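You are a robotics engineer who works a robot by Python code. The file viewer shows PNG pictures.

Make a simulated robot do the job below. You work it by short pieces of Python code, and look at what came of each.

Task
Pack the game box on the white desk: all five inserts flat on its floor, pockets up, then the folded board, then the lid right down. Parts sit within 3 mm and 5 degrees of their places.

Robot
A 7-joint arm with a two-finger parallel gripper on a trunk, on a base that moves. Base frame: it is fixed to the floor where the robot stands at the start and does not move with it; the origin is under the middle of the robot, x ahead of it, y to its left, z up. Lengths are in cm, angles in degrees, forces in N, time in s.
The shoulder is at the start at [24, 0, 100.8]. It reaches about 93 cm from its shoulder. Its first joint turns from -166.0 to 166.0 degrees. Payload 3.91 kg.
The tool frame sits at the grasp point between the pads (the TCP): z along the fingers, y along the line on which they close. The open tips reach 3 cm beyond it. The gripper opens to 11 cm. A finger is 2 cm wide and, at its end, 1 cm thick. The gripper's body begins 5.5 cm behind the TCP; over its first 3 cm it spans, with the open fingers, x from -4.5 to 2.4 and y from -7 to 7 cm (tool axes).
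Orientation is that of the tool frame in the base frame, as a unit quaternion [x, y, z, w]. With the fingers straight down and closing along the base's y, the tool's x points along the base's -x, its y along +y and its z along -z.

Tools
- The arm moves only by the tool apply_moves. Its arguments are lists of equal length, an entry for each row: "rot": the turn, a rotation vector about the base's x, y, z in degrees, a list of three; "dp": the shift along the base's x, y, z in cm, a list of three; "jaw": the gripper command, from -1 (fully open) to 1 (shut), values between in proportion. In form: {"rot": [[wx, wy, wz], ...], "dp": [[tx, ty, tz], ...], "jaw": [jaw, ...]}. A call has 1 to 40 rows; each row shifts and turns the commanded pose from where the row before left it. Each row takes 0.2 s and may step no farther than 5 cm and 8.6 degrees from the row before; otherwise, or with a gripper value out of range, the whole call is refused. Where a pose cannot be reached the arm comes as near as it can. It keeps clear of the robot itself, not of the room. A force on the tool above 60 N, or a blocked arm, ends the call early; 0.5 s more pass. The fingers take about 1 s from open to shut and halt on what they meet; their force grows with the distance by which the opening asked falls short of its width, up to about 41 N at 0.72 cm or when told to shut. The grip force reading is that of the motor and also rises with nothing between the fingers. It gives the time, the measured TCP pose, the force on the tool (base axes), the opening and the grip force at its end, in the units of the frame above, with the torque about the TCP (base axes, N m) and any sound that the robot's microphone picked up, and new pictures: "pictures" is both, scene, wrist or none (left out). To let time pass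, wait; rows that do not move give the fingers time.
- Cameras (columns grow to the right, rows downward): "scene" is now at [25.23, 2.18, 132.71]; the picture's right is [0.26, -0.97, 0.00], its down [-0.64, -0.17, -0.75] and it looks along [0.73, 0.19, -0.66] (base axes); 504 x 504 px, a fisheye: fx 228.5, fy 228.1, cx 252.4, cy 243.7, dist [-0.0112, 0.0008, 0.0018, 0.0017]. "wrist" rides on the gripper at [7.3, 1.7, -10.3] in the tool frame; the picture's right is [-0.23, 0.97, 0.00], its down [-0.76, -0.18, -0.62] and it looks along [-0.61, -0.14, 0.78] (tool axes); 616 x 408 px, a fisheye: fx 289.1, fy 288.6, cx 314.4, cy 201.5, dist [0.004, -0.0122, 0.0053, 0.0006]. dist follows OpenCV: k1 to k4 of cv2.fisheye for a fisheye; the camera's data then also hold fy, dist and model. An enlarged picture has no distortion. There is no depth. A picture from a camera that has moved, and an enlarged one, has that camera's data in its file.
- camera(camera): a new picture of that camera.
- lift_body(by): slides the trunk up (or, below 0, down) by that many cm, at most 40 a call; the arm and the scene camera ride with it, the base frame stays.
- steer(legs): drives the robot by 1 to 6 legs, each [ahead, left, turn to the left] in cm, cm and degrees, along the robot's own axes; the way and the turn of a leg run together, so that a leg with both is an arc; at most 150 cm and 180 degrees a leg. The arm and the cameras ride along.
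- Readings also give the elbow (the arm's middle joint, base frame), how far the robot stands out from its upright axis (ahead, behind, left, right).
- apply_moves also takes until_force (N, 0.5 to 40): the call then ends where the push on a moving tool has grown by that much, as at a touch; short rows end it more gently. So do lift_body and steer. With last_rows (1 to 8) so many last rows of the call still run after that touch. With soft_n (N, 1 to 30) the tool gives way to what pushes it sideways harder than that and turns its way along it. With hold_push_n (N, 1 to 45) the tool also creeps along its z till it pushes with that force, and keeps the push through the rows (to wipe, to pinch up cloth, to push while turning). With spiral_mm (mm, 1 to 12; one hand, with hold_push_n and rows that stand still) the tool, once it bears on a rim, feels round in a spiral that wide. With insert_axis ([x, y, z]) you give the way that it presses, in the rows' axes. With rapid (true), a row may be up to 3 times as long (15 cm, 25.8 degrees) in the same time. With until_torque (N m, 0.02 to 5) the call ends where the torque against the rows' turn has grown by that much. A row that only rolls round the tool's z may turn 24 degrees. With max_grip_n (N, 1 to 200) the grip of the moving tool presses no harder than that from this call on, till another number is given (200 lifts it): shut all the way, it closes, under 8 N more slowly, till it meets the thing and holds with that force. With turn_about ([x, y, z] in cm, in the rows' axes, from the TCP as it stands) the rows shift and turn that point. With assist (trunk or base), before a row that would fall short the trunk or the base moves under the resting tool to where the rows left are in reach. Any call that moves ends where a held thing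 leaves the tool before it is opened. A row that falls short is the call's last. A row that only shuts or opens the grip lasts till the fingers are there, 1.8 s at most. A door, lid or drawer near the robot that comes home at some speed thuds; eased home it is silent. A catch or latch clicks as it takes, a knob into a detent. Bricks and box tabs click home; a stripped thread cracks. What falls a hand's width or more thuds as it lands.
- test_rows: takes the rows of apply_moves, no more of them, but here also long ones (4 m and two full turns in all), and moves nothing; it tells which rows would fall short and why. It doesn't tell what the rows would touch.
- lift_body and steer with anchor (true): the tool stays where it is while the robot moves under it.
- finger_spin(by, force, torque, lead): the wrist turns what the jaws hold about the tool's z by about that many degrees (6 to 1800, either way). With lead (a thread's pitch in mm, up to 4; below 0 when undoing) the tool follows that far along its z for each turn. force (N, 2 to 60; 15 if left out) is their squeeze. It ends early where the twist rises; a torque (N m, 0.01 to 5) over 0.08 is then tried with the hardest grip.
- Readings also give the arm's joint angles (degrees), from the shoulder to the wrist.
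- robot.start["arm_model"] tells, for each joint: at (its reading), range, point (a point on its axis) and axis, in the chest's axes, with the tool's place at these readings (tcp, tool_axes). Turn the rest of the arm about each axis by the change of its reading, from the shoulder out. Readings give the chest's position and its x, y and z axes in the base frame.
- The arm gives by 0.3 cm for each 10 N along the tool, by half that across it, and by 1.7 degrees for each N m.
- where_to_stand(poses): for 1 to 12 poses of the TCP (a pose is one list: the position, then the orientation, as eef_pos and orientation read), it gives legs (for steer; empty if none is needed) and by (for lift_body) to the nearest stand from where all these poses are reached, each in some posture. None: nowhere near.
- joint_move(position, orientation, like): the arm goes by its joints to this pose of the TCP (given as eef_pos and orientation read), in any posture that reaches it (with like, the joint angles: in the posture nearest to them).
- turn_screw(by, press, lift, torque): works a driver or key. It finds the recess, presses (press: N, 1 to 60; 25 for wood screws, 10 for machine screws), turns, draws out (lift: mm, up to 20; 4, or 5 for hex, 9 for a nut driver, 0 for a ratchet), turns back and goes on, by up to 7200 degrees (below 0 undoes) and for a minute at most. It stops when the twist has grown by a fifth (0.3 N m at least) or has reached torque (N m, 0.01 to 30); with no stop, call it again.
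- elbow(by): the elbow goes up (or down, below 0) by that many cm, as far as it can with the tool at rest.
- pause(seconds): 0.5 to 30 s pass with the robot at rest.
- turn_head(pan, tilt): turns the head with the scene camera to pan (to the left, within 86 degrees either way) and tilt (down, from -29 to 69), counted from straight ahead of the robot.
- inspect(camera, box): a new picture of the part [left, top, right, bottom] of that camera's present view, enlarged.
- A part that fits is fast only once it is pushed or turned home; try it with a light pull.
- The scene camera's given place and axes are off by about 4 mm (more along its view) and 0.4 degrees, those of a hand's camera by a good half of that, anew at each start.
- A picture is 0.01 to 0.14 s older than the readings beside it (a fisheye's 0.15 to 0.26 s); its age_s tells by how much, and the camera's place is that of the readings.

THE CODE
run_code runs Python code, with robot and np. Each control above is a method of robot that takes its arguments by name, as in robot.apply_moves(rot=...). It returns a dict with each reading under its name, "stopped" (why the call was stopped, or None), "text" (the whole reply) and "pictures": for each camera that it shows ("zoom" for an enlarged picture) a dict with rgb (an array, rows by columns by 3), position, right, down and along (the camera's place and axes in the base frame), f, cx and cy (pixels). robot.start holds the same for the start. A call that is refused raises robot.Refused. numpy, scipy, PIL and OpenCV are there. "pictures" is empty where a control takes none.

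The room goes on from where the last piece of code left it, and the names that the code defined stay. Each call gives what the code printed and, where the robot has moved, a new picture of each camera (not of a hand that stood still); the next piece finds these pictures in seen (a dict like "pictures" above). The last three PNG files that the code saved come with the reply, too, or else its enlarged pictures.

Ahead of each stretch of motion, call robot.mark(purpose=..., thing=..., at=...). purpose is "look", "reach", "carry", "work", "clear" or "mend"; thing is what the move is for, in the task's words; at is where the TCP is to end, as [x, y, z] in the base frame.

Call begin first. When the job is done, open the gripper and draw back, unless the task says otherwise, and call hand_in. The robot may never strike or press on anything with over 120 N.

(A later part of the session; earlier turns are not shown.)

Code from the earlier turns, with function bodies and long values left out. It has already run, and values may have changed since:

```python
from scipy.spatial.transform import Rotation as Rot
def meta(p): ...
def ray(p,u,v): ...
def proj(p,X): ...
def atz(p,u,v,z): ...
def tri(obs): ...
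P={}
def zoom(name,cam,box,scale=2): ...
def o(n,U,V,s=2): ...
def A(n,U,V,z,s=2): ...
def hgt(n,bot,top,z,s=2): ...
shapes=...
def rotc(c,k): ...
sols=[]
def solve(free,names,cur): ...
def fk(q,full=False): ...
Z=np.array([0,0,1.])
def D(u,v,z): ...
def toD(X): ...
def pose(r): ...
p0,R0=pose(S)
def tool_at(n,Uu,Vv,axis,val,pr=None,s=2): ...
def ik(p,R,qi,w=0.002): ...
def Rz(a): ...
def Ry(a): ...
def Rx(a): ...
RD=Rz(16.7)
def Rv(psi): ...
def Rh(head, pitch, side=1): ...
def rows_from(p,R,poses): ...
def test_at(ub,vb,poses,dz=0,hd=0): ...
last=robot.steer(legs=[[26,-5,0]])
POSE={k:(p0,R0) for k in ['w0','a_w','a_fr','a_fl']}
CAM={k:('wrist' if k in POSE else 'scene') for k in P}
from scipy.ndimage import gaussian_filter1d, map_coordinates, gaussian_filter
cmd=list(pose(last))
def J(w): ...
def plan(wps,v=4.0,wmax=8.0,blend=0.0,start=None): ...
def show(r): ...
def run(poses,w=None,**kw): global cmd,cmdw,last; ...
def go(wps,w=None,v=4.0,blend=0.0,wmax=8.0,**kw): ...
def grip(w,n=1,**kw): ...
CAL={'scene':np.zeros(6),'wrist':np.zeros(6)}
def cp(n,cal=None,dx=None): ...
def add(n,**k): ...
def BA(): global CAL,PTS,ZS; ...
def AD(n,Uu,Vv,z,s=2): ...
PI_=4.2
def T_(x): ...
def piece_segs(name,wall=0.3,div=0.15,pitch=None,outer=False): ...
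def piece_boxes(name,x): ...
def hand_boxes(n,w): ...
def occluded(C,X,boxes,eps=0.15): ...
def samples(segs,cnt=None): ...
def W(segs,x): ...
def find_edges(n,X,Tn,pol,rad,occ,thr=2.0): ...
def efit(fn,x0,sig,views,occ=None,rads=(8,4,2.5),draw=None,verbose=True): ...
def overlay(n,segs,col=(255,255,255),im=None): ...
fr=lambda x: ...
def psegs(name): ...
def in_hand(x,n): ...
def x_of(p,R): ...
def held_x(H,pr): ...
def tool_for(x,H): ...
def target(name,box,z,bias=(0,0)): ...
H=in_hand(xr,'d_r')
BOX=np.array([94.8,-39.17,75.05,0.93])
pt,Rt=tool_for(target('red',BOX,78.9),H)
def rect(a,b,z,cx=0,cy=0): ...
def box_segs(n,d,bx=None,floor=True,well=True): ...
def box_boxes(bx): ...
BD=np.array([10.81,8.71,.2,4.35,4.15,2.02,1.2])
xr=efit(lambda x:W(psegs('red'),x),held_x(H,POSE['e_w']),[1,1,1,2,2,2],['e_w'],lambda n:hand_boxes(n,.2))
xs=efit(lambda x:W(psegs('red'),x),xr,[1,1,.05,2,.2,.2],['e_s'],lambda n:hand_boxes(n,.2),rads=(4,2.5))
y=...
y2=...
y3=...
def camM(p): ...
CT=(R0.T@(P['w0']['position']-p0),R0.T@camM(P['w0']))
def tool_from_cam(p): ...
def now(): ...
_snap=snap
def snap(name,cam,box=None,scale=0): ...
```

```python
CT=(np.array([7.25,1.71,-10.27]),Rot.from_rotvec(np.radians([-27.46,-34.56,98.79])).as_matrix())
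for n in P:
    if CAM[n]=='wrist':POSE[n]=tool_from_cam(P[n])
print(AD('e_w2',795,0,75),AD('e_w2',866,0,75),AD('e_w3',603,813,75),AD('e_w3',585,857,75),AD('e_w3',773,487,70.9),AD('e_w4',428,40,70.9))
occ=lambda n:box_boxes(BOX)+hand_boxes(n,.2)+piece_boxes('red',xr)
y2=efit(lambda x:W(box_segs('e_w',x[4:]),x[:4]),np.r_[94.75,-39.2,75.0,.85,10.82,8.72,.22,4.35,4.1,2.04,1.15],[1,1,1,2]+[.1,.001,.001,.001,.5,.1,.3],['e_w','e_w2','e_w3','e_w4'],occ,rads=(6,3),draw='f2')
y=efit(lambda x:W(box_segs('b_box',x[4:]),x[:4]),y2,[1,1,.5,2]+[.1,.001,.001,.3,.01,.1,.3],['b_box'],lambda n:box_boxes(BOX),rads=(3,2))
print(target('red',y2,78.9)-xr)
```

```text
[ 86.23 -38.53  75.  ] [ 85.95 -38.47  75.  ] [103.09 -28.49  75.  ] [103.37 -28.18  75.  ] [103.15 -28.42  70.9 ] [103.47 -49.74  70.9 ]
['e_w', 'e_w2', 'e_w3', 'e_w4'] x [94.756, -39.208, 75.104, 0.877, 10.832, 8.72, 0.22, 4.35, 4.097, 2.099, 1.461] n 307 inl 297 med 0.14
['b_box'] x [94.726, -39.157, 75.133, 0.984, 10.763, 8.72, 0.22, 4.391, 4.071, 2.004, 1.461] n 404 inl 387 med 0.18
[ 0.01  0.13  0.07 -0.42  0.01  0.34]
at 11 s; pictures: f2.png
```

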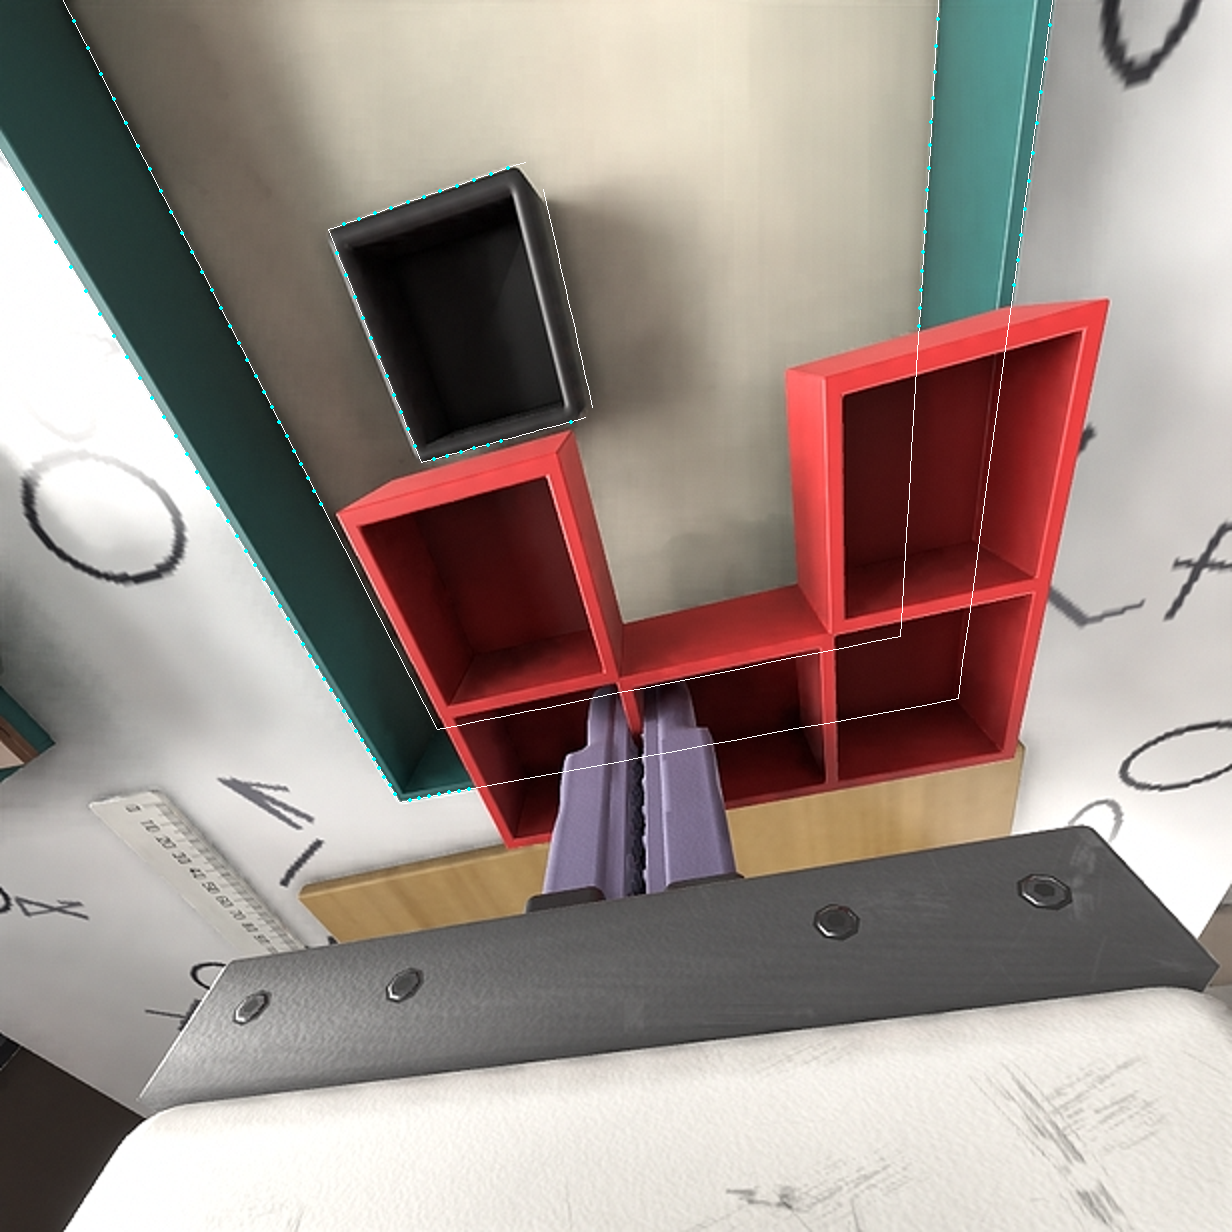

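```python
BD=np.array([10.85,8.75,.3,4.3,4.0,2.04,1.15])
y2=efit(lambda x:W(box_segs('e_w',BD),x),np.r_[y2[:4],0,0],[1,1,1,2,.15,.15],['e_w','e_w2','e_w3','e_w4'],occ,rads=(6,3))
y3=efit(lambda x:W(box_segs('e_s',BD),x),y2,[1,1,.05,2,.15,.15],['e_s'],occ,rads=(3,2))
xs=efit(lambda x:W(psegs('red'),x),xr,[1,1,.05,2,.2,.2],['e_s'],lambda n:hand_boxes(n,.2),rads=(4,2.5))
print(target('red',y2,78.9)-xr,target('red',y3,78.9)-xs)
def corrected(xnow,xt):
    a,A_=T_(xnow);b,B_=T_(xt);dR=B_@A_.T
    return b+dR@(cmd[0]-a),dR@cmd[1]
def descend(pc,Rc,dz,force=3.5,first=0.15):
    zs=[first]
    while zs[-1]<dz-1e-6:
        left=dz-zs[-1];zs.append(zs[-1]+min(left,0.3 if zs[-1]<2.1 else (0.45 if left>0.8 else 0.2)))
    return run([(pc-z*Z,Rc) for z in zs],until_force=force)
pc,Rc=corrected(xr,target('red',y2,xr[2],(-0.02,-0.01)))
print(toD(pc-cmd[0]))
descend(pc,Rc,xr[2]-74.0)
snap('f_s','scene',[270,240,355,325],2);snap('f_w','wrist',[110,0,510,300],2);
```

```text
['e_w', 'e_w2', 'e_w3', 'e_w4'] x [94.71, -39.206, 75.064, 0.79, -0.12, -0.417] n 334 inl 290 med 0.22
['e_s'] x [94.78, -39.165, 75.095, 0.993, 0.032, -0.242] n 346 inl 341 med 0.16
['e_s'] x [88.309, -31.068, 78.86, 1.586, 0.055, -0.473] n 136 inl 136 med 0.08
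[-0.03  0.14  0.07 -0.51  0.01  0.34] [ 0.03  0.19  0.04 -0.59 -0.05  0.47]
[-0.03  0.11 -0.04]
t 14.8 stop None | uvz [ 94.48 -30.93  74.97] err [ 0.06 -0.17 -0.  ] rerr [-0.16  0.06 -0.01] F [0.  0.  2.4] T [-0.02  0.02  0.  ] w 0.19 gf 40.9 q [48.9, 88.0, -96.2, 103.9, 86.5, -84.5, -52.4] elb [ 64.45 -50.48  99.36] chest [39.78, -4.93, 100.86]
    joints allow a turn about the tool's z of [220.0, -120.0]
at 15 s; pictures: scene, wrist, f_s.png, f_w.png
```

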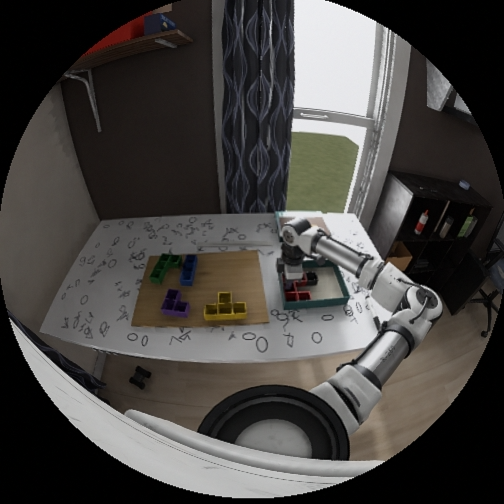

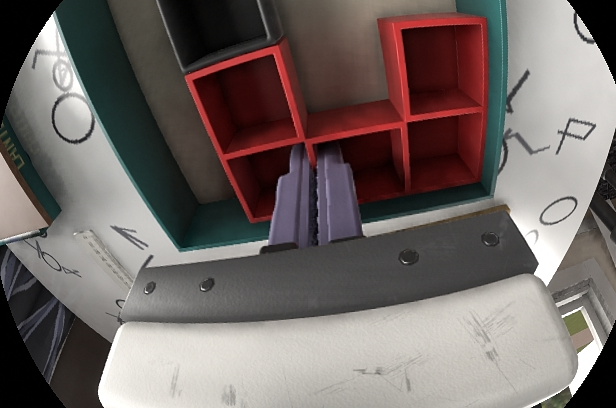

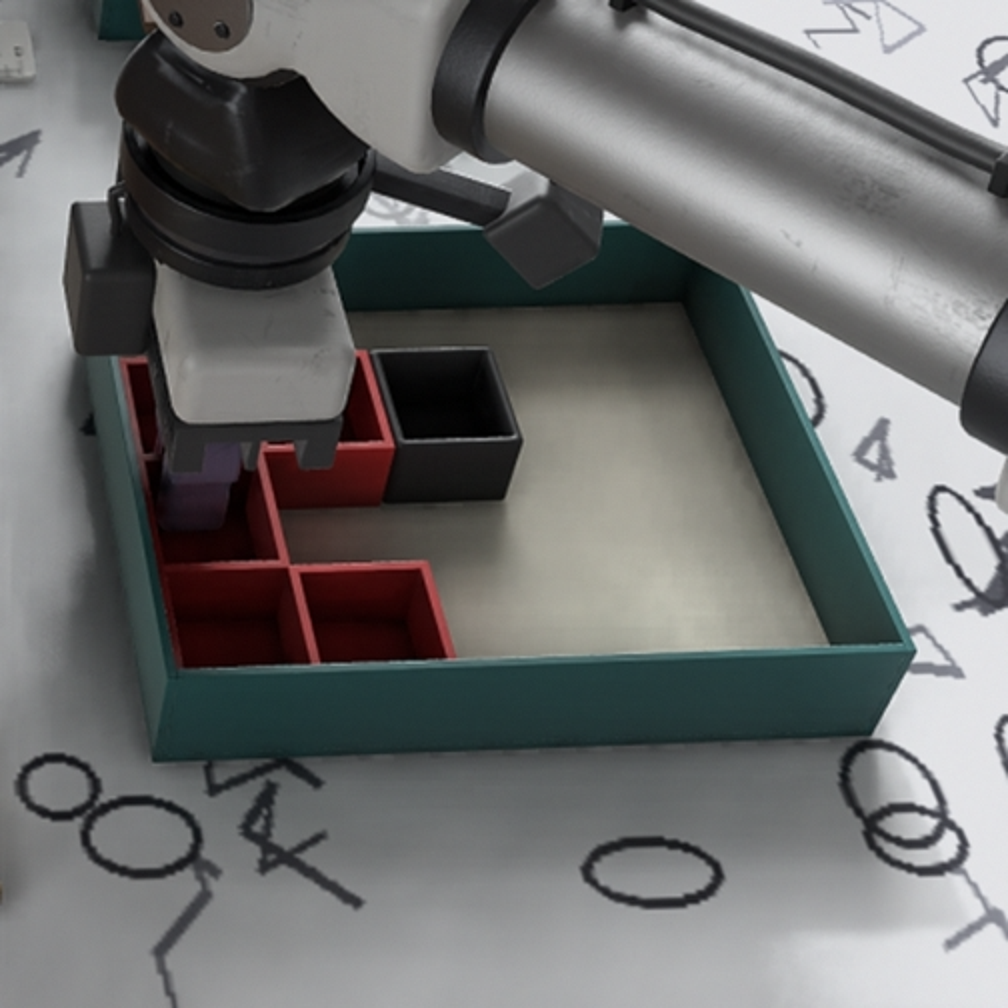

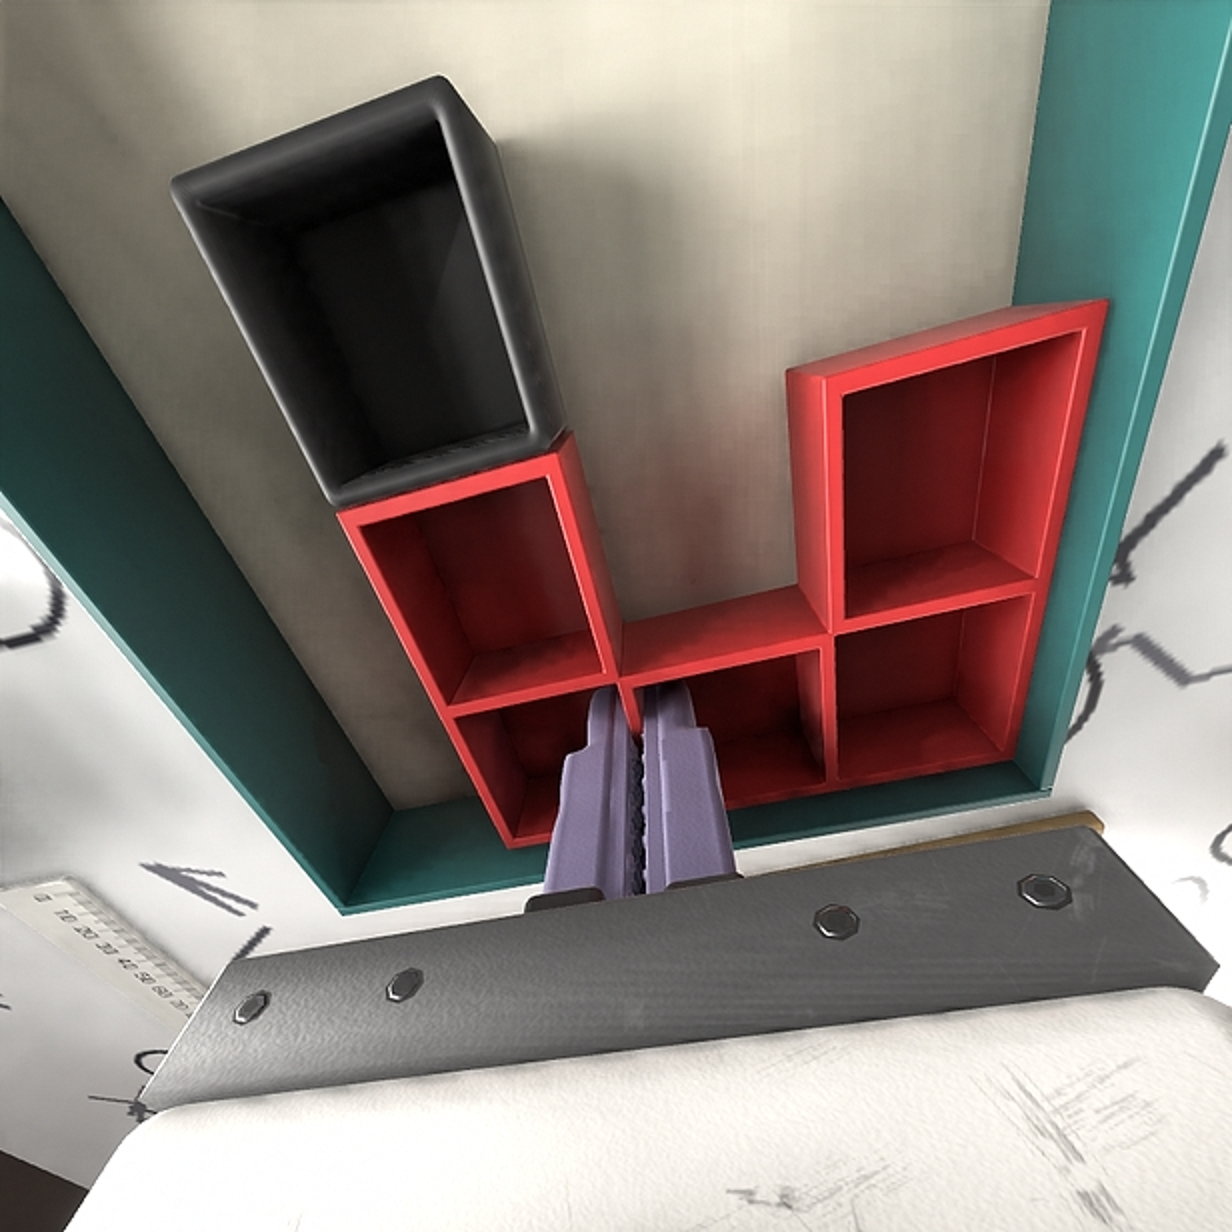

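```python
H=in_hand(xr,'e_w')
xr=efit(lambda x:W(psegs('red'),x),held_x(H,POSE['f_w']),[1,1,1,2,2,2],['f_w'],lambda n:hand_boxes(n,.2))
def box_boxes(bx):
    p,R=T_(bx);return [(p+R@np.array(c),R,np.array(h)) for c,h in [((0,-8.6,-2.2),(10.8,.03,2.2)),((0,8.6,-2.2),(10.8,.03,2.2)),((10.7,0,-2.2),(.03,8.7,2.2)),((-10.7,0,-2.2),(.03,8.7,2.2)),((0,2.1,-2.7),(1.9,1.9,1.5))]]
BOX=np.array([94.75,-39.18,75.06,0.9])
y2=efit(lambda x:W(box_segs('f_w',x[6:]),x[:6]),np.r_[BOX,xr[4:6],BD],[1,1,1,2,.3,.3,.001,.001,.1,.001,.3,.1,.3],['f_w'],occ,rads=(8,4,2.5),draw='f2')
print(target('red',y2,74)-xr)
XP={}
for nm,n,c,yaw in [('green','b_g',(98.7,15.1),-7),('blue','b_g',(97.6,3.5),-1),('purple','b_p',(85.6,7.3),-6),('yellow','b_y',(84.3,-6.3),3.5)]:
    XP[nm]=efit(lambda x:W(psegs(nm),x),[*c,74.6,yaw],[1,1,.03,3],[n],rads=(8,4,2),draw='f_'+nm if nm in('green','purple') else None)
```

```text
['f_w'] x [88.212, -30.944, 74.076, 0.761, -0.498, -0.139] n 173 inl 173 med 0.1
['f_w'] x [94.657, -39.224, 75.096, 0.765, -0.128, 0.08, 10.85, 8.75, 0.355, 4.3, 3.857, 2.044, 1.147] n 177 inl 174 med 0.11
[ 0.03  0.03 -0.08  0.    0.5   0.14]
['b_g'] x [98.478, 14.947, 74.627, -8.979] n 103 inl 95 med 0.23
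['b_g'] x [97.277, 3.476, 74.611, -0.774] n 122 inl 122 med 0.14
['b_p'] x [85.277, 7.3, 74.632, -6.313] n 120 inl 120 med 0.16
['b_y'] x [84.089, -6.394, 74.622, 3.746] n 161 inl 157 med 0.22
at 15 s; pictures: f2.png, f_green.png, f_purple.png
```

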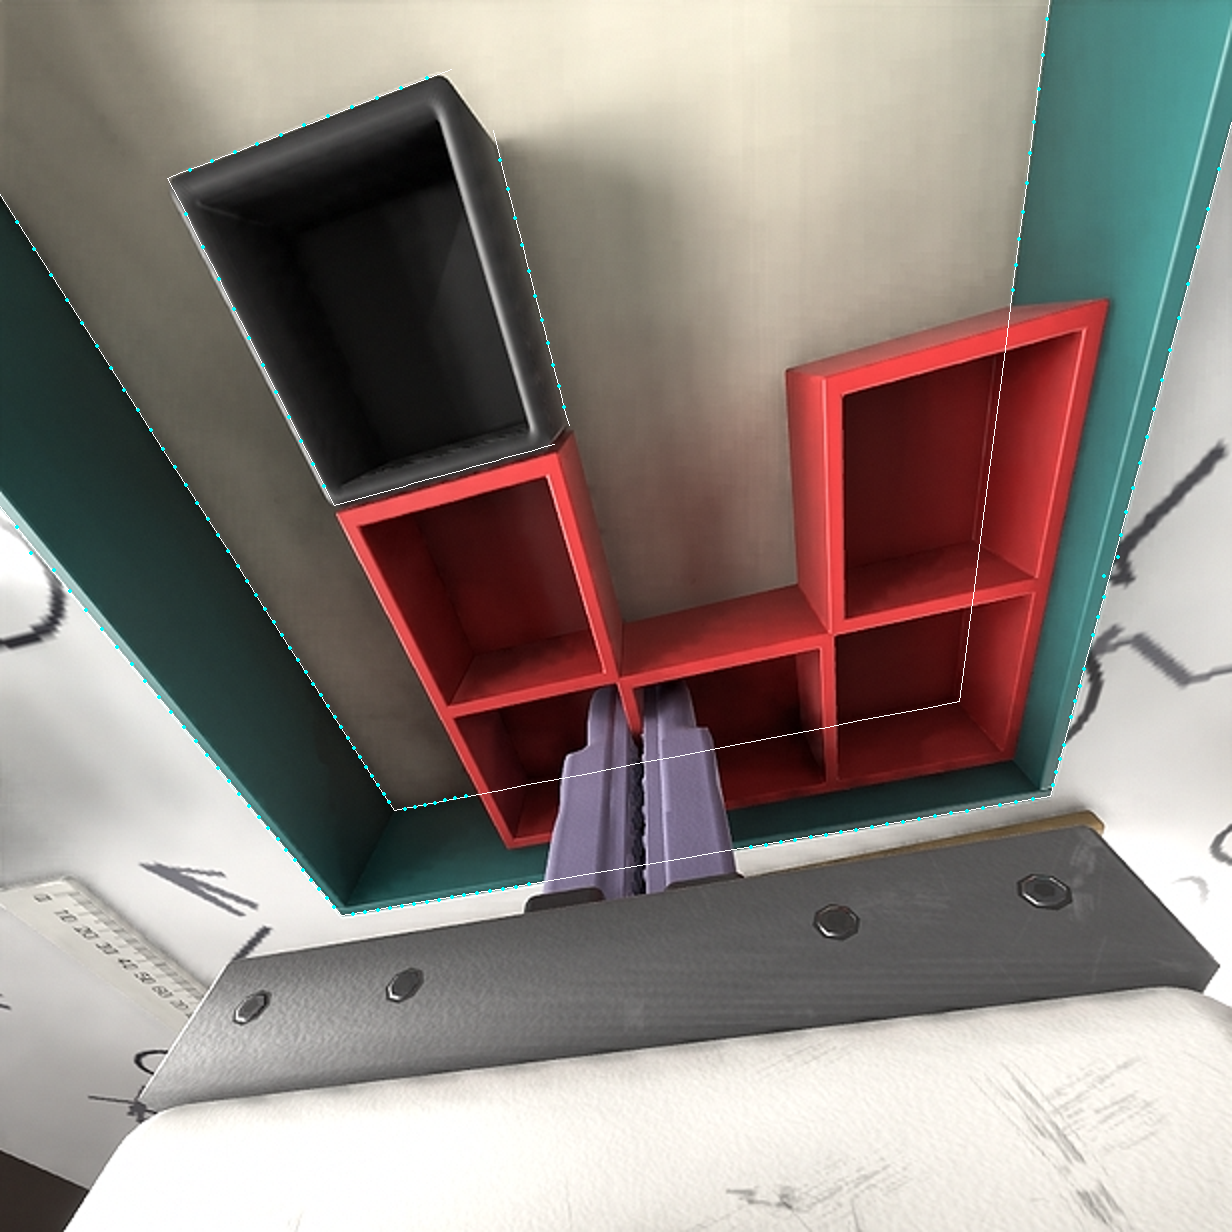

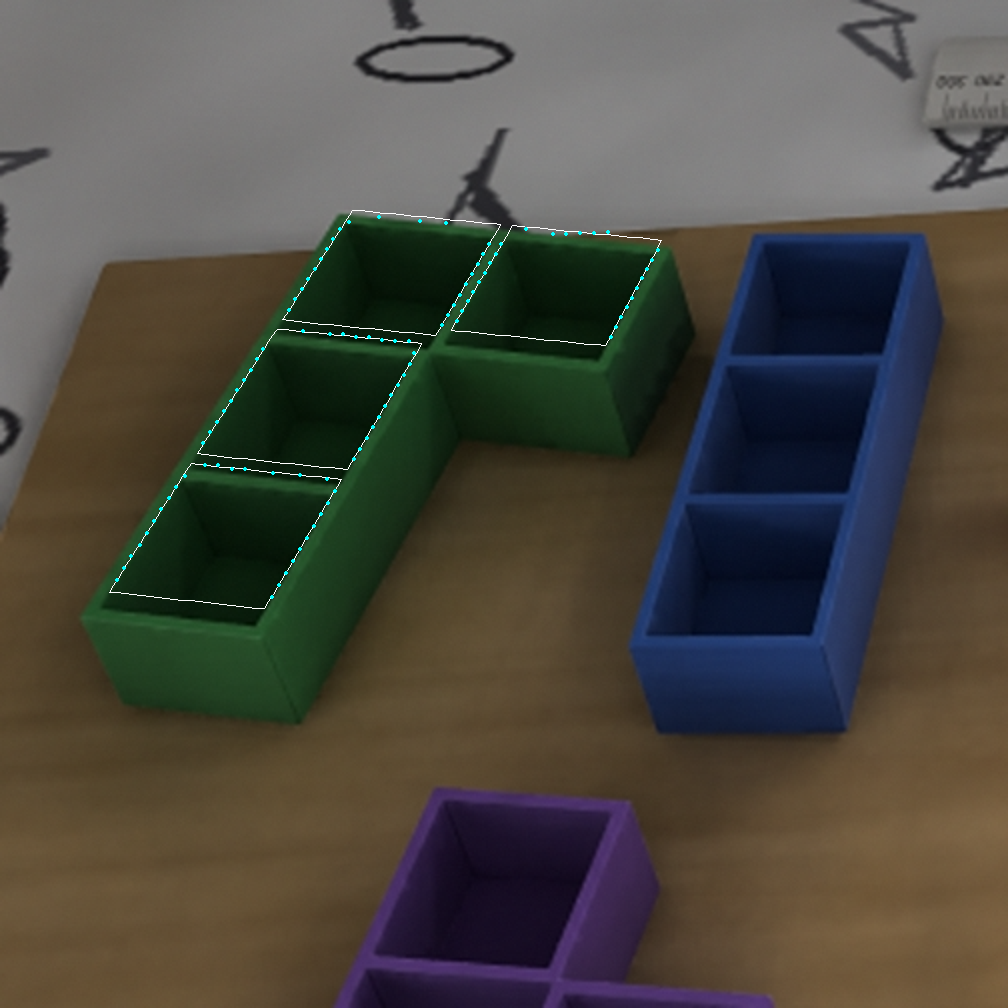

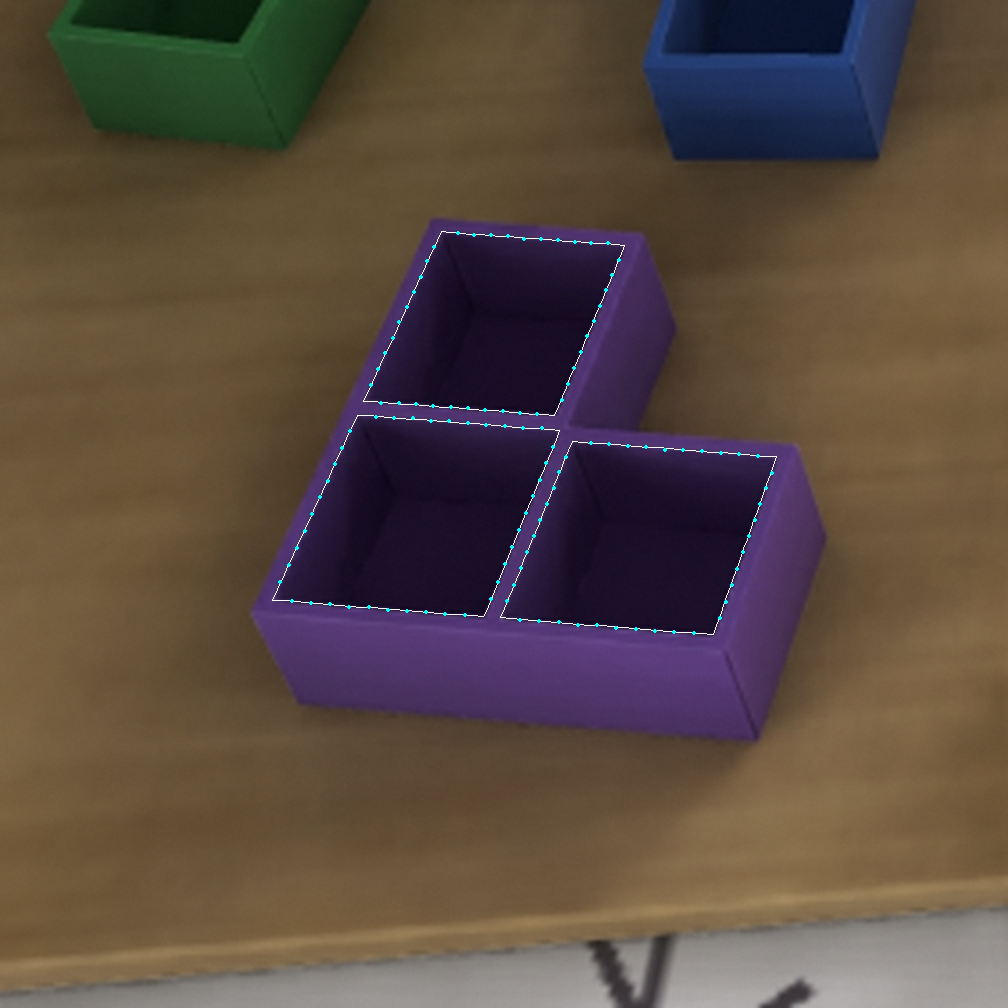

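```python
BD=np.array([10.85,8.75,.355,4.2,3.86,2.04,1.15])
XP['green']=efit(lambda x:W(psegs('green'),x),[98.0,15.0,74.6,-9],[1,1,.03,3],['b_g'],rads=(5,3,2))
def grasp_pose(nm,loc,dpsi):
    p,R=T_(XP[nm]);q=p+R@np.array([*loc,0]);q[2]=75.65;return q,Rv(XP[nm][3]+dpsi)
def release_and_fetch(prev,nm,loc,dpsi,mid=None):
    robot.mark(purpose='clear',thing=prev+' insert',at=(cmd[0]+5.5*Z).tolist())
    grip(2.2)
    q,R=grasp_pose(nm,loc,dpsi)
    robot.mark(purpose='reach',thing=nm+' insert',at=q.tolist())
    a=cmd[0].copy();a[2]=82;b=q.copy();b[2]=82
    go([(a,cmd[1]),(b,R),(q,R)],v=3.2,blend=.55)
release_and_fetch('red','yellow',(4.2,2.1),90)
snap('g_w','wrist',[110,0,510,300])
x=efit(lambda x:W(psegs('yellow'),x),np.r_[XP['yellow'],0,0],[1,1,1,2,1,1],['g_w'],lambda n:hand_boxes(n,2.2),draw='f2')
print(in_hand(x,'g_w'))
```

```text
['b_g'] x [98.015, 15.012, 74.641, -8.992] n 162 inl 162 med 0.19
t 15.6 stop None | uvz [ 94.48 -30.89  74.86] err [ 0.06 -0.13 -0.11] rerr [ 0.3  -0.16  0.06] F [ 0.16 -0.15 -0.7 ] T [ 0.01 -0.    0.  ] w 2.19 gf 0.1 q [49.1, 87.7, -96.1, 103.8, 86.7, -84.3, -52.7] elb [ 64.26 -50.47  99.03] chest [39.8, -4.93, 100.84]
    mean force [0.26, -0.17, 1.08]
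    joints allow a turn about the tool's z of [220.0, -120.0]
t 18.6 stop None | uvz [ 86.36 -10.49  75.47] err [-0.1  -0.04 -0.18] rerr [-0.07  0.09 -0.24] F [-0.47 -0.17 -0.5 ] T [ 0.01 -0.    0.03] w 2.19 gf 0.1 q [31.7, 90.1, -97.3, 121.4, 86.4, -83.8, -20.4] elb [ 72.71 -43.57 100.28] chest [39.72, -4.98, 100.65]
    joints allow a turn about the tool's z of [190.0, -150.0]
['g_w'] x [84.264, -6.399, 74.424, 3.534, -0.384, 0.245] n 112 inl 111 med 0.19
(array([-4.32,  2.  ,  1.11]), array([[ 1., -0., -0.],
       [-0., -1., -0.],
       [-0.,  0., -1.]]))
at 19 s; pictures: scene, wrist, f2.png
```

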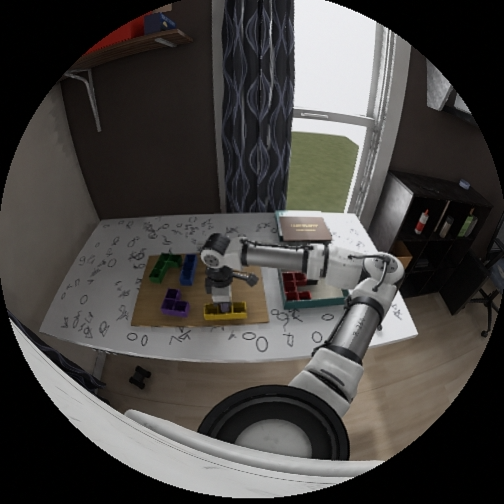

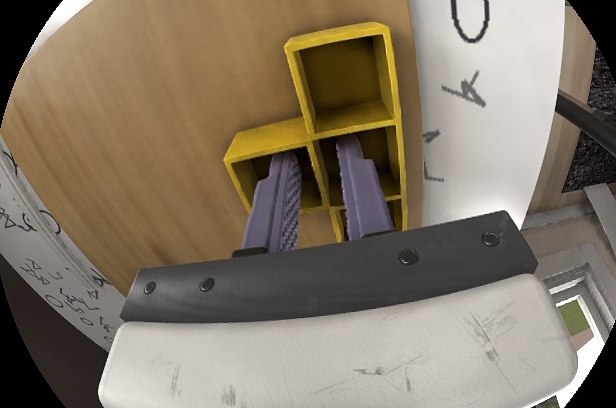

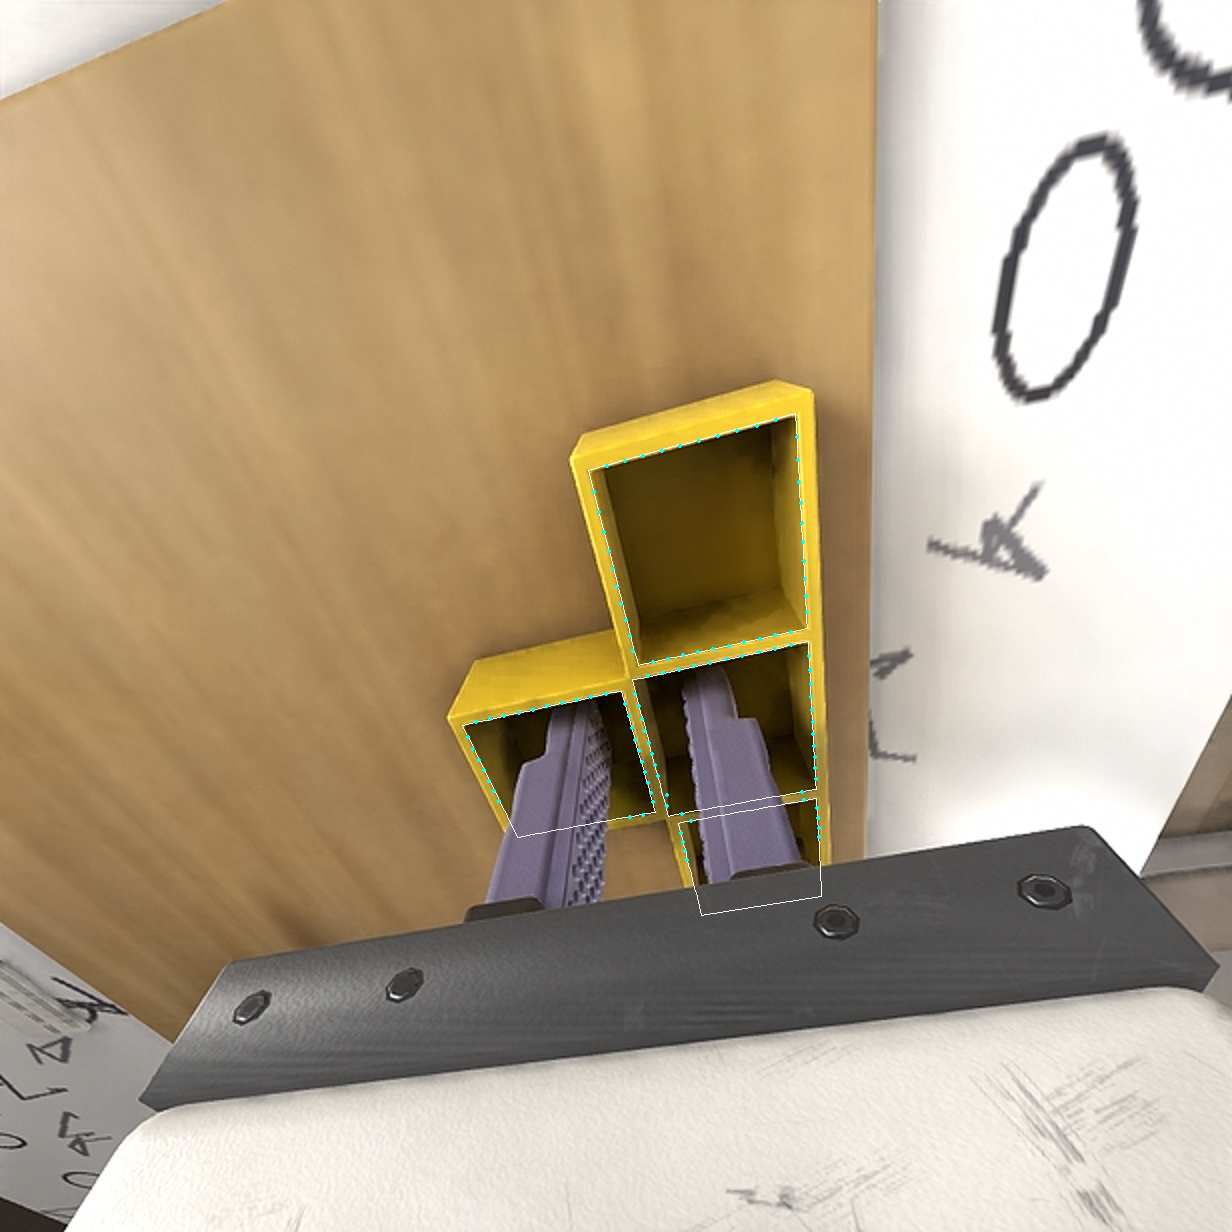

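```python
PLACED={'red':None}
def pick_and_carry(nm,x0,turn,tag):
    global H
    grip(0)
    snap(tag+'_w0','wrist',[110,0,510,300])
    x=efit(lambda x:W(psegs(nm),x),x0,[1,1,1,2,1,1],[tag+'_w0'],lambda n:hand_boxes(n,.2))
    H=in_hand(x,tag+'_w0');print(H[0])
    assert 0.08<last['width']<0.4
    pt,Rt=tool_for(target(nm,BOX,78.6),H)
    robot.mark(purpose='carry',thing=nm+' insert',at=(pt-4.6*Z).tolist())
    a=cmd[0]+6*Z;b=pt+2.2*Z
    go([(a,cmd[1]),((a+b)/2,Rz(turn/2)@cmd[1]),(b,Rt),(pt,Rt)],v=3.2,wmax=8.4,blend=.45)
    look(nm,tag)
def look(nm,tag):
    global xh,bx,xhs,bxs
    w_,s_=tag+'_w',tag+'_s'
    snap(s_,'scene',[270,240,355,325]);snap(w_,'wrist',[110,0,510,300])
    hb=lambda n:hand_boxes(n,.2)
    xh=efit(lambda x:W(psegs(nm),x),held_x(H,POSE[w_]),[1,1,1,2,1,1],[w_],hb,rads=(5,2.5))
    pl=sum([piece_boxes(k,target(k,BOX,74.05)) for k in PLACED],[])
    oc=lambda n:hb(n)+box_boxes(BOX)+piece_boxes(nm,xh)
    bx=efit(lambda x:W(box_segs(w_,BD),x),np.r_[BOX,0,0],[.3,.3,.15,1,.3,.3],[w_],lambda n:oc(n)+pl,rads=(8,4,2.5))
    xhs=efit(lambda x:W(psegs(nm),x),xh,[1,1,.02,2,.1,.1],[s_],hb,rads=(4,2.5))
    bxs=efit(lambda x:W(box_segs(s_,BD),x),bx,[1,1,.02,2,.1,.1],[s_],lambda n:oc(n)+pl,rads=(4,2))
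    print('WRIST d',target(nm,bx,xh[2])-xh,'SCENE d',target(nm,bxs,xhs[2])-xhs)
    im=overlay(w_,W(box_segs(w_,BD),bx));overlay(w_,W(psegs(nm),xh),(0,255,255),im)
    for k in PLACED:
        t=target(k,bx,bx[2]-1.02);t[4:]=bx[4:]
        try:
            PLACED[k]=efit(lambda x:W(psegs(k),x),t,[.3,.3,.1,1,.2,.2],[w_],oc,rads=(6,2.5));print('   ',k,'off its place by',PLACED[k]-t)
            overlay(w_,W(psegs(k),PLACED[k]),(0,255,0),im)
        except Exception as e: print(k,e)
    im.save('f1.png')
    im=overlay(s_,W(box_segs(s_,BD),bxs));overlay(s_,W(psegs(nm),xhs),(0,255,255),im).save('f2.png')
pick_and_carry('yellow',x,-183,'h')
```

```text
t 19.4 stop None | uvz [ 86.36 -10.49  75.47] err [-0.1  -0.04 -0.18] rerr [-0.07  0.09  0.33] F [-0.58 -0.56  0.2 ] T [ 0.01 -0.03  0.01] w 0.17 gf 41.0 q [31.7, 90.1, -97.3, 121.4, 86.3, -83.8, -20.9] elb [ 72.71 -43.57 100.28] chest [39.72, -4.98, 100.65]
    mean force [0.27, 0.19, 0.22]
    joints allow a turn about the tool's z of [190.0, -150.0]
['h_w0'] x [84.152, -6.281, 74.575, 3.789, -0.442, 0.347] n 101 inl 101 med 0.16
[-4.33  1.95  0.96]
t 25.1 stop None | uvz [ 90.68 -39.25  79.43] err [-0.   -0.13 -0.12] rerr [-0.15  0.03 -0.02] F [-1.18 -0.79 -0.5 ] T [ 0.03 -0.01  0.  ] w 0.17 gf 41.5 q [60.1, 95.5, -95.4, 106.1, 93.6, -83.9, 117.8] elb [ 57.95 -53.31 103.93] chest [39.82, -5.09, 100.84]
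    joints allow a turn about the tool's z of [50.0, -290.0]
['h_w'] x [92.79, -43.409, 78.608, -178.881, -0.289, 0.119] n 101 inl 99 med 0.15
['h_w'] x [94.504, -39.362, 75.17, 0.831, -0.017, -0.517] n 178 inl 158 med 0.08
['h_s'] x [92.971, -43.495, 78.608, -178.846, -0.298, 0.079] n 56 inl 52 med 0.13
['h_s'] x [94.691, -39.246, 75.127, 1.496, 0.83, -0.156] n 280 inl 245 med 0.26
WRIST d [ -0.32  -0.18   0.   359.71   0.29  -0.12] SCENE d [ -0.27  -0.     0.   360.34   0.3   -0.08]
['h_w'] x [88.075, -31.252, 74.183, 1.006, 0.236, -0.523] n 183 inl 177 med 0.1
    red off its place by [-0.01 -0.2   0.03  0.18  0.25 -0.01]
at 25 s; pictures: scene, wrist, f1.png, f2.png
```

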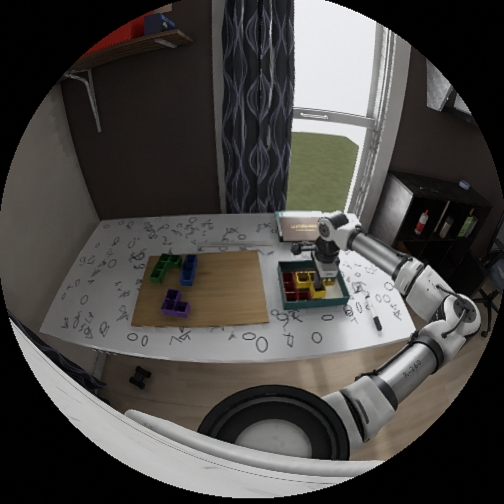

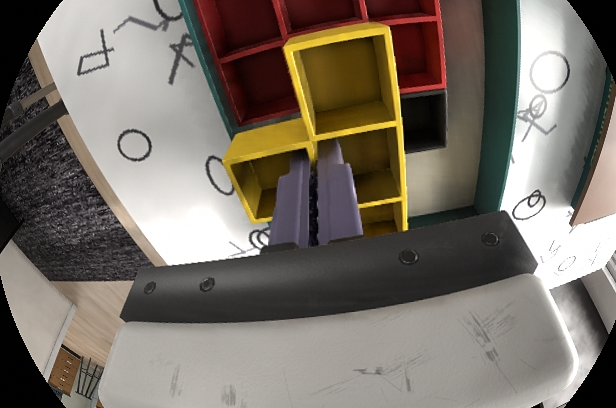

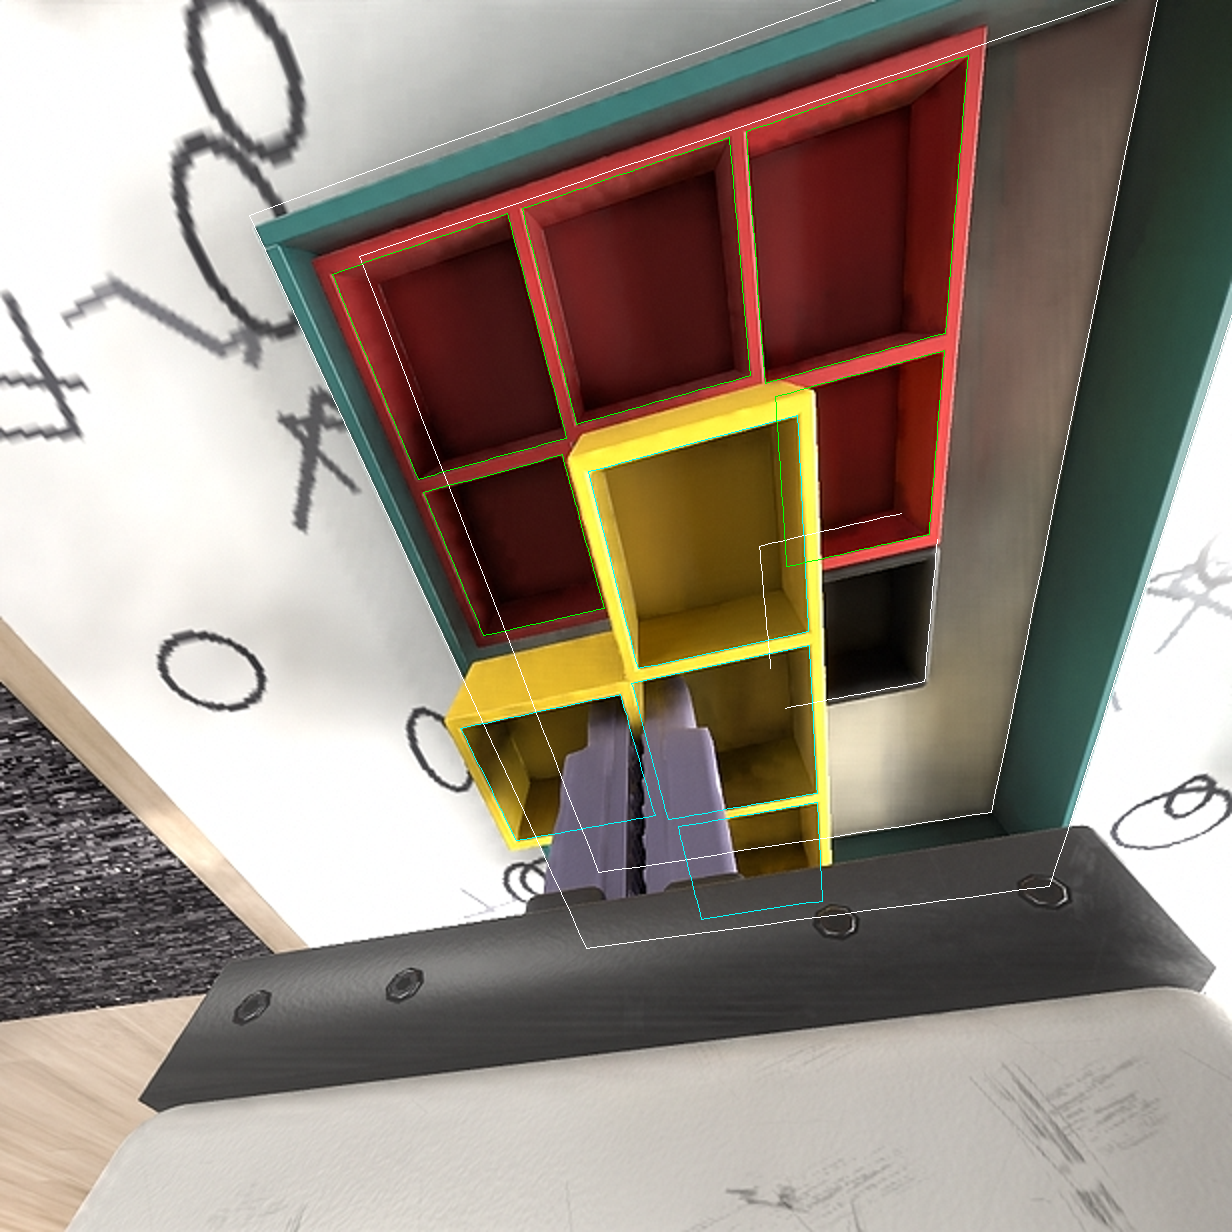

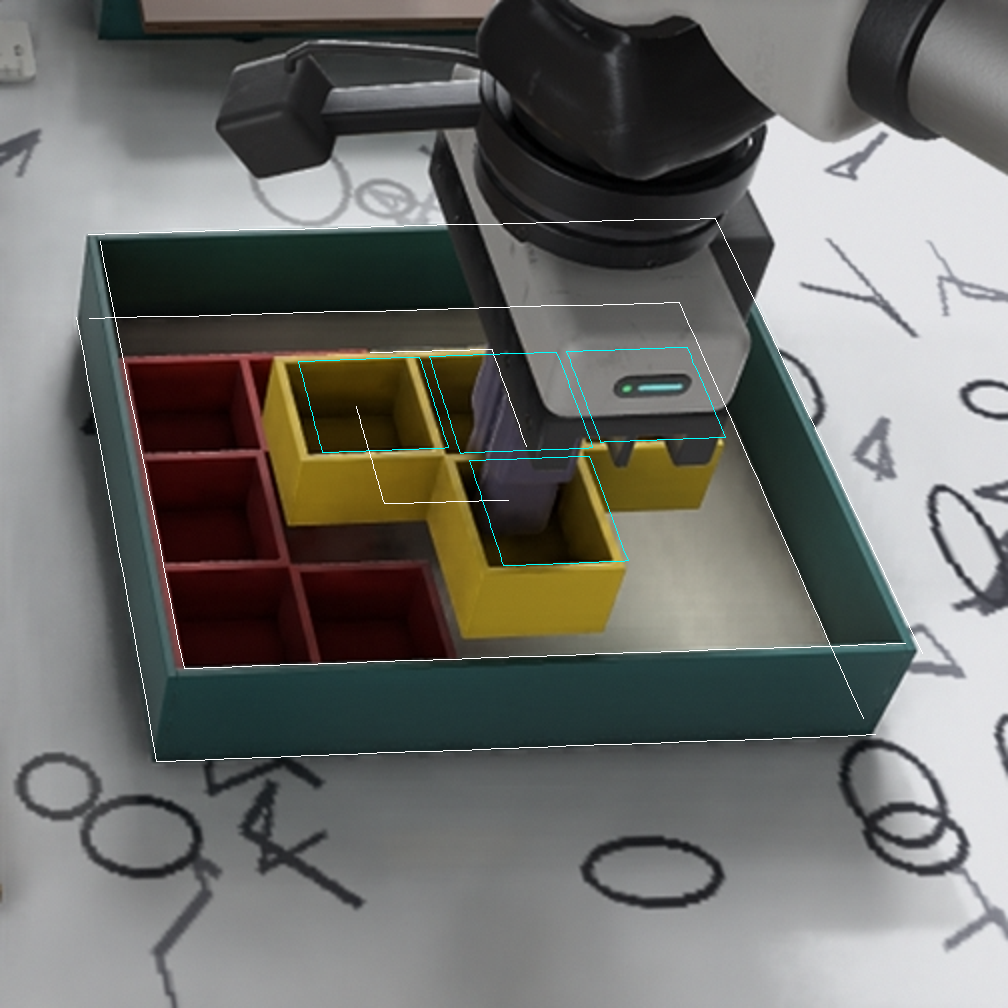

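```python
CAL['wrist'][:3]+=camM(P['f_w']).T@D(-0.09,-0.16,0)
CAL['scene'][:3]+=camM(P['f_s']).T@D(-0.05,-0.2,0)
for k in XP: XP[k][:2]+=[-.05,-.2]
BOX=np.array([94.62,-39.37,75.08,0.9])
def wrap(d): d=d.copy();d[3]=(d[3]+180)%360-180;return d
def score(fn,x,n,occ):
    X,Tn,pol,sid,_=samples(fn(x));ok,e,nn=find_edges(n,X,Tn,pol,1.5,occ(n));return ok.sum()
def efit2(fn,x0,sig,n,occ,span=.25,rads=(4,2.5)):
    # coarse search over shifts, then refine
    x0=np.array(x0,float);X,Tn,pol,sid,_=samples(fn(x0));c=cp(n)
    g=gaussian_filter(np.log(P[n]['rgb'].astype(float).sum(2)+40),1.2);gy,gx=np.gradient(g)
    a=proj(c,X);t=proj(c,X+.02*Tn)-a;t/=np.linalg.norm(t,axis=1)[:,None];nn=np.c_[-t[:,1],t[:,0]]
    ok=~occluded(c['position'],X,occ(n))&((X-c['position'])@c['along']>0);best=(-1e9,0,0)
    for du in np.arange(-span,span+.01,.05):
        for dv in np.arange(-span,span+.01,.05):
            a=proj(c,X[ok]+D(du,dv,0));q=[a[:,1],a[:,0]]
            s=map_coordinates(gx,q,order=1)*nn[ok,0]+map_coordinates(gy,q,order=1)*nn[ok,1]
            s=np.clip(np.where(pol[ok]==0,np.abs(s),s*pol[ok]),0,.15).sum()
            if s>best[0]:best=(s,du,dv)
    x0[:2]+=best[1:];return efit(fn,x0,sig,[n],occ,rads=rads)
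def look(nm,tag,new=True):
    global xh,bx,xhs,bxs
    w_,s_=tag+'_w',tag+'_s'
    if new: snap(s_,'scene',[270,240,355,325]);snap(w_,'wrist',[110,0,510,300])
    hb=lambda n:hand_boxes(n,.2)
    xh=efit2(lambda x:W(psegs(nm),x),held_x(H,POSE[w_]),[1,1,1,2,1,1],w_,hb)
    pl=sum([piece_boxes(k,target(k,BOX,74.05)) for k in PLACED],[])
    oc=lambda n:hb(n)+box_boxes(BOX)+piece_boxes(nm,xh)
    bx=efit2(lambda x:W(box_segs(w_,BD),x),np.r_[BOX,0,0],[.3,.3,.15,1,.3,.3],w_,lambda n:oc(n)+pl,rads=(6,4,2.5))
    xhs=efit2(lambda x:W(psegs(nm),x),xh,[1,1,.02,2,.05,.05],s_,hb,span=.35)
    bxs=efit2(lambda x:W(box_segs(s_,BD),x),bx,[1,1,.02,2,.05,.05],s_,lambda n:oc(n)+pl,span=.35)
    print('WRIST d',wrap(target(nm,bx,xh[2])-xh),'SCENE d',wrap(target(nm,bxs,xhs[2])-xhs))
    im=overlay(w_,W(box_segs(w_,BD),bx));overlay(w_,W(psegs(nm),xh),(0,255,255),im)
    im2=overlay(s_,W(box_segs(s_,BD),bxs));overlay(s_,W(psegs(nm),xhs),(0,255,255),im2)
    for k in PLACED:
      for n,b_,i_ in[(w_,bx,im),(s_,bxs,im2)]:
        t=target(k,b_,b_[2]-1.02);t[4:]=b_[4:]
        try:
            x=efit2(lambda x:W(psegs(k),x),t,[.3,.3,.1 if n==w_ else .02,1,.1,.1],n,oc,span=.15);print('   ',k,'off its place by',x-t)
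            overlay(n,W(psegs(k),x),(0,255,0),i_)
            if n==w_:PLACED[k]=x
        except Exception as e: print(k,e)
    im.save('f1.png');im2.save('f2.png')
look('yellow','h',False)
```

```text
['h_w'] x [92.88, -43.249, 78.607, -178.879, -0.304, 0.12] n 104 inl 102 med 0.15
['h_w'] x [94.614, -39.325, 75.144, 0.966, 0.222, -0.485] n 191 inl 180 med 0.07
['h_s'] x [92.917, -43.249, 78.613, -178.724, -0.305, 0.106] n 88 inl 88 med 0.14
['h_s'] x [94.612, -39.305, 75.17, 1.104, 0.13, -0.24] n 299 inl 264 med 0.17
WRIST d [-0.29 -0.31  0.   -0.16  0.3  -0.12] SCENE d [-0.32 -0.3   0.   -0.17  0.31 -0.11]
['h_w'] x [88.165, -31.092, 74.183, 1.008, 0.274, -0.499] n 187 inl 177 med 0.1
    red off its place by [-0.01 -0.06  0.06  0.04  0.05 -0.01]
['h_s'] x [88.213, -31.129, 74.151, 1.13, 0.109, -0.2] n 150 inl 150 med 0.09
    red off its place by [ 0.06 -0.1   0.    0.03 -0.02  0.04]
at 25 s; pictures: f1.png, f2.png
```

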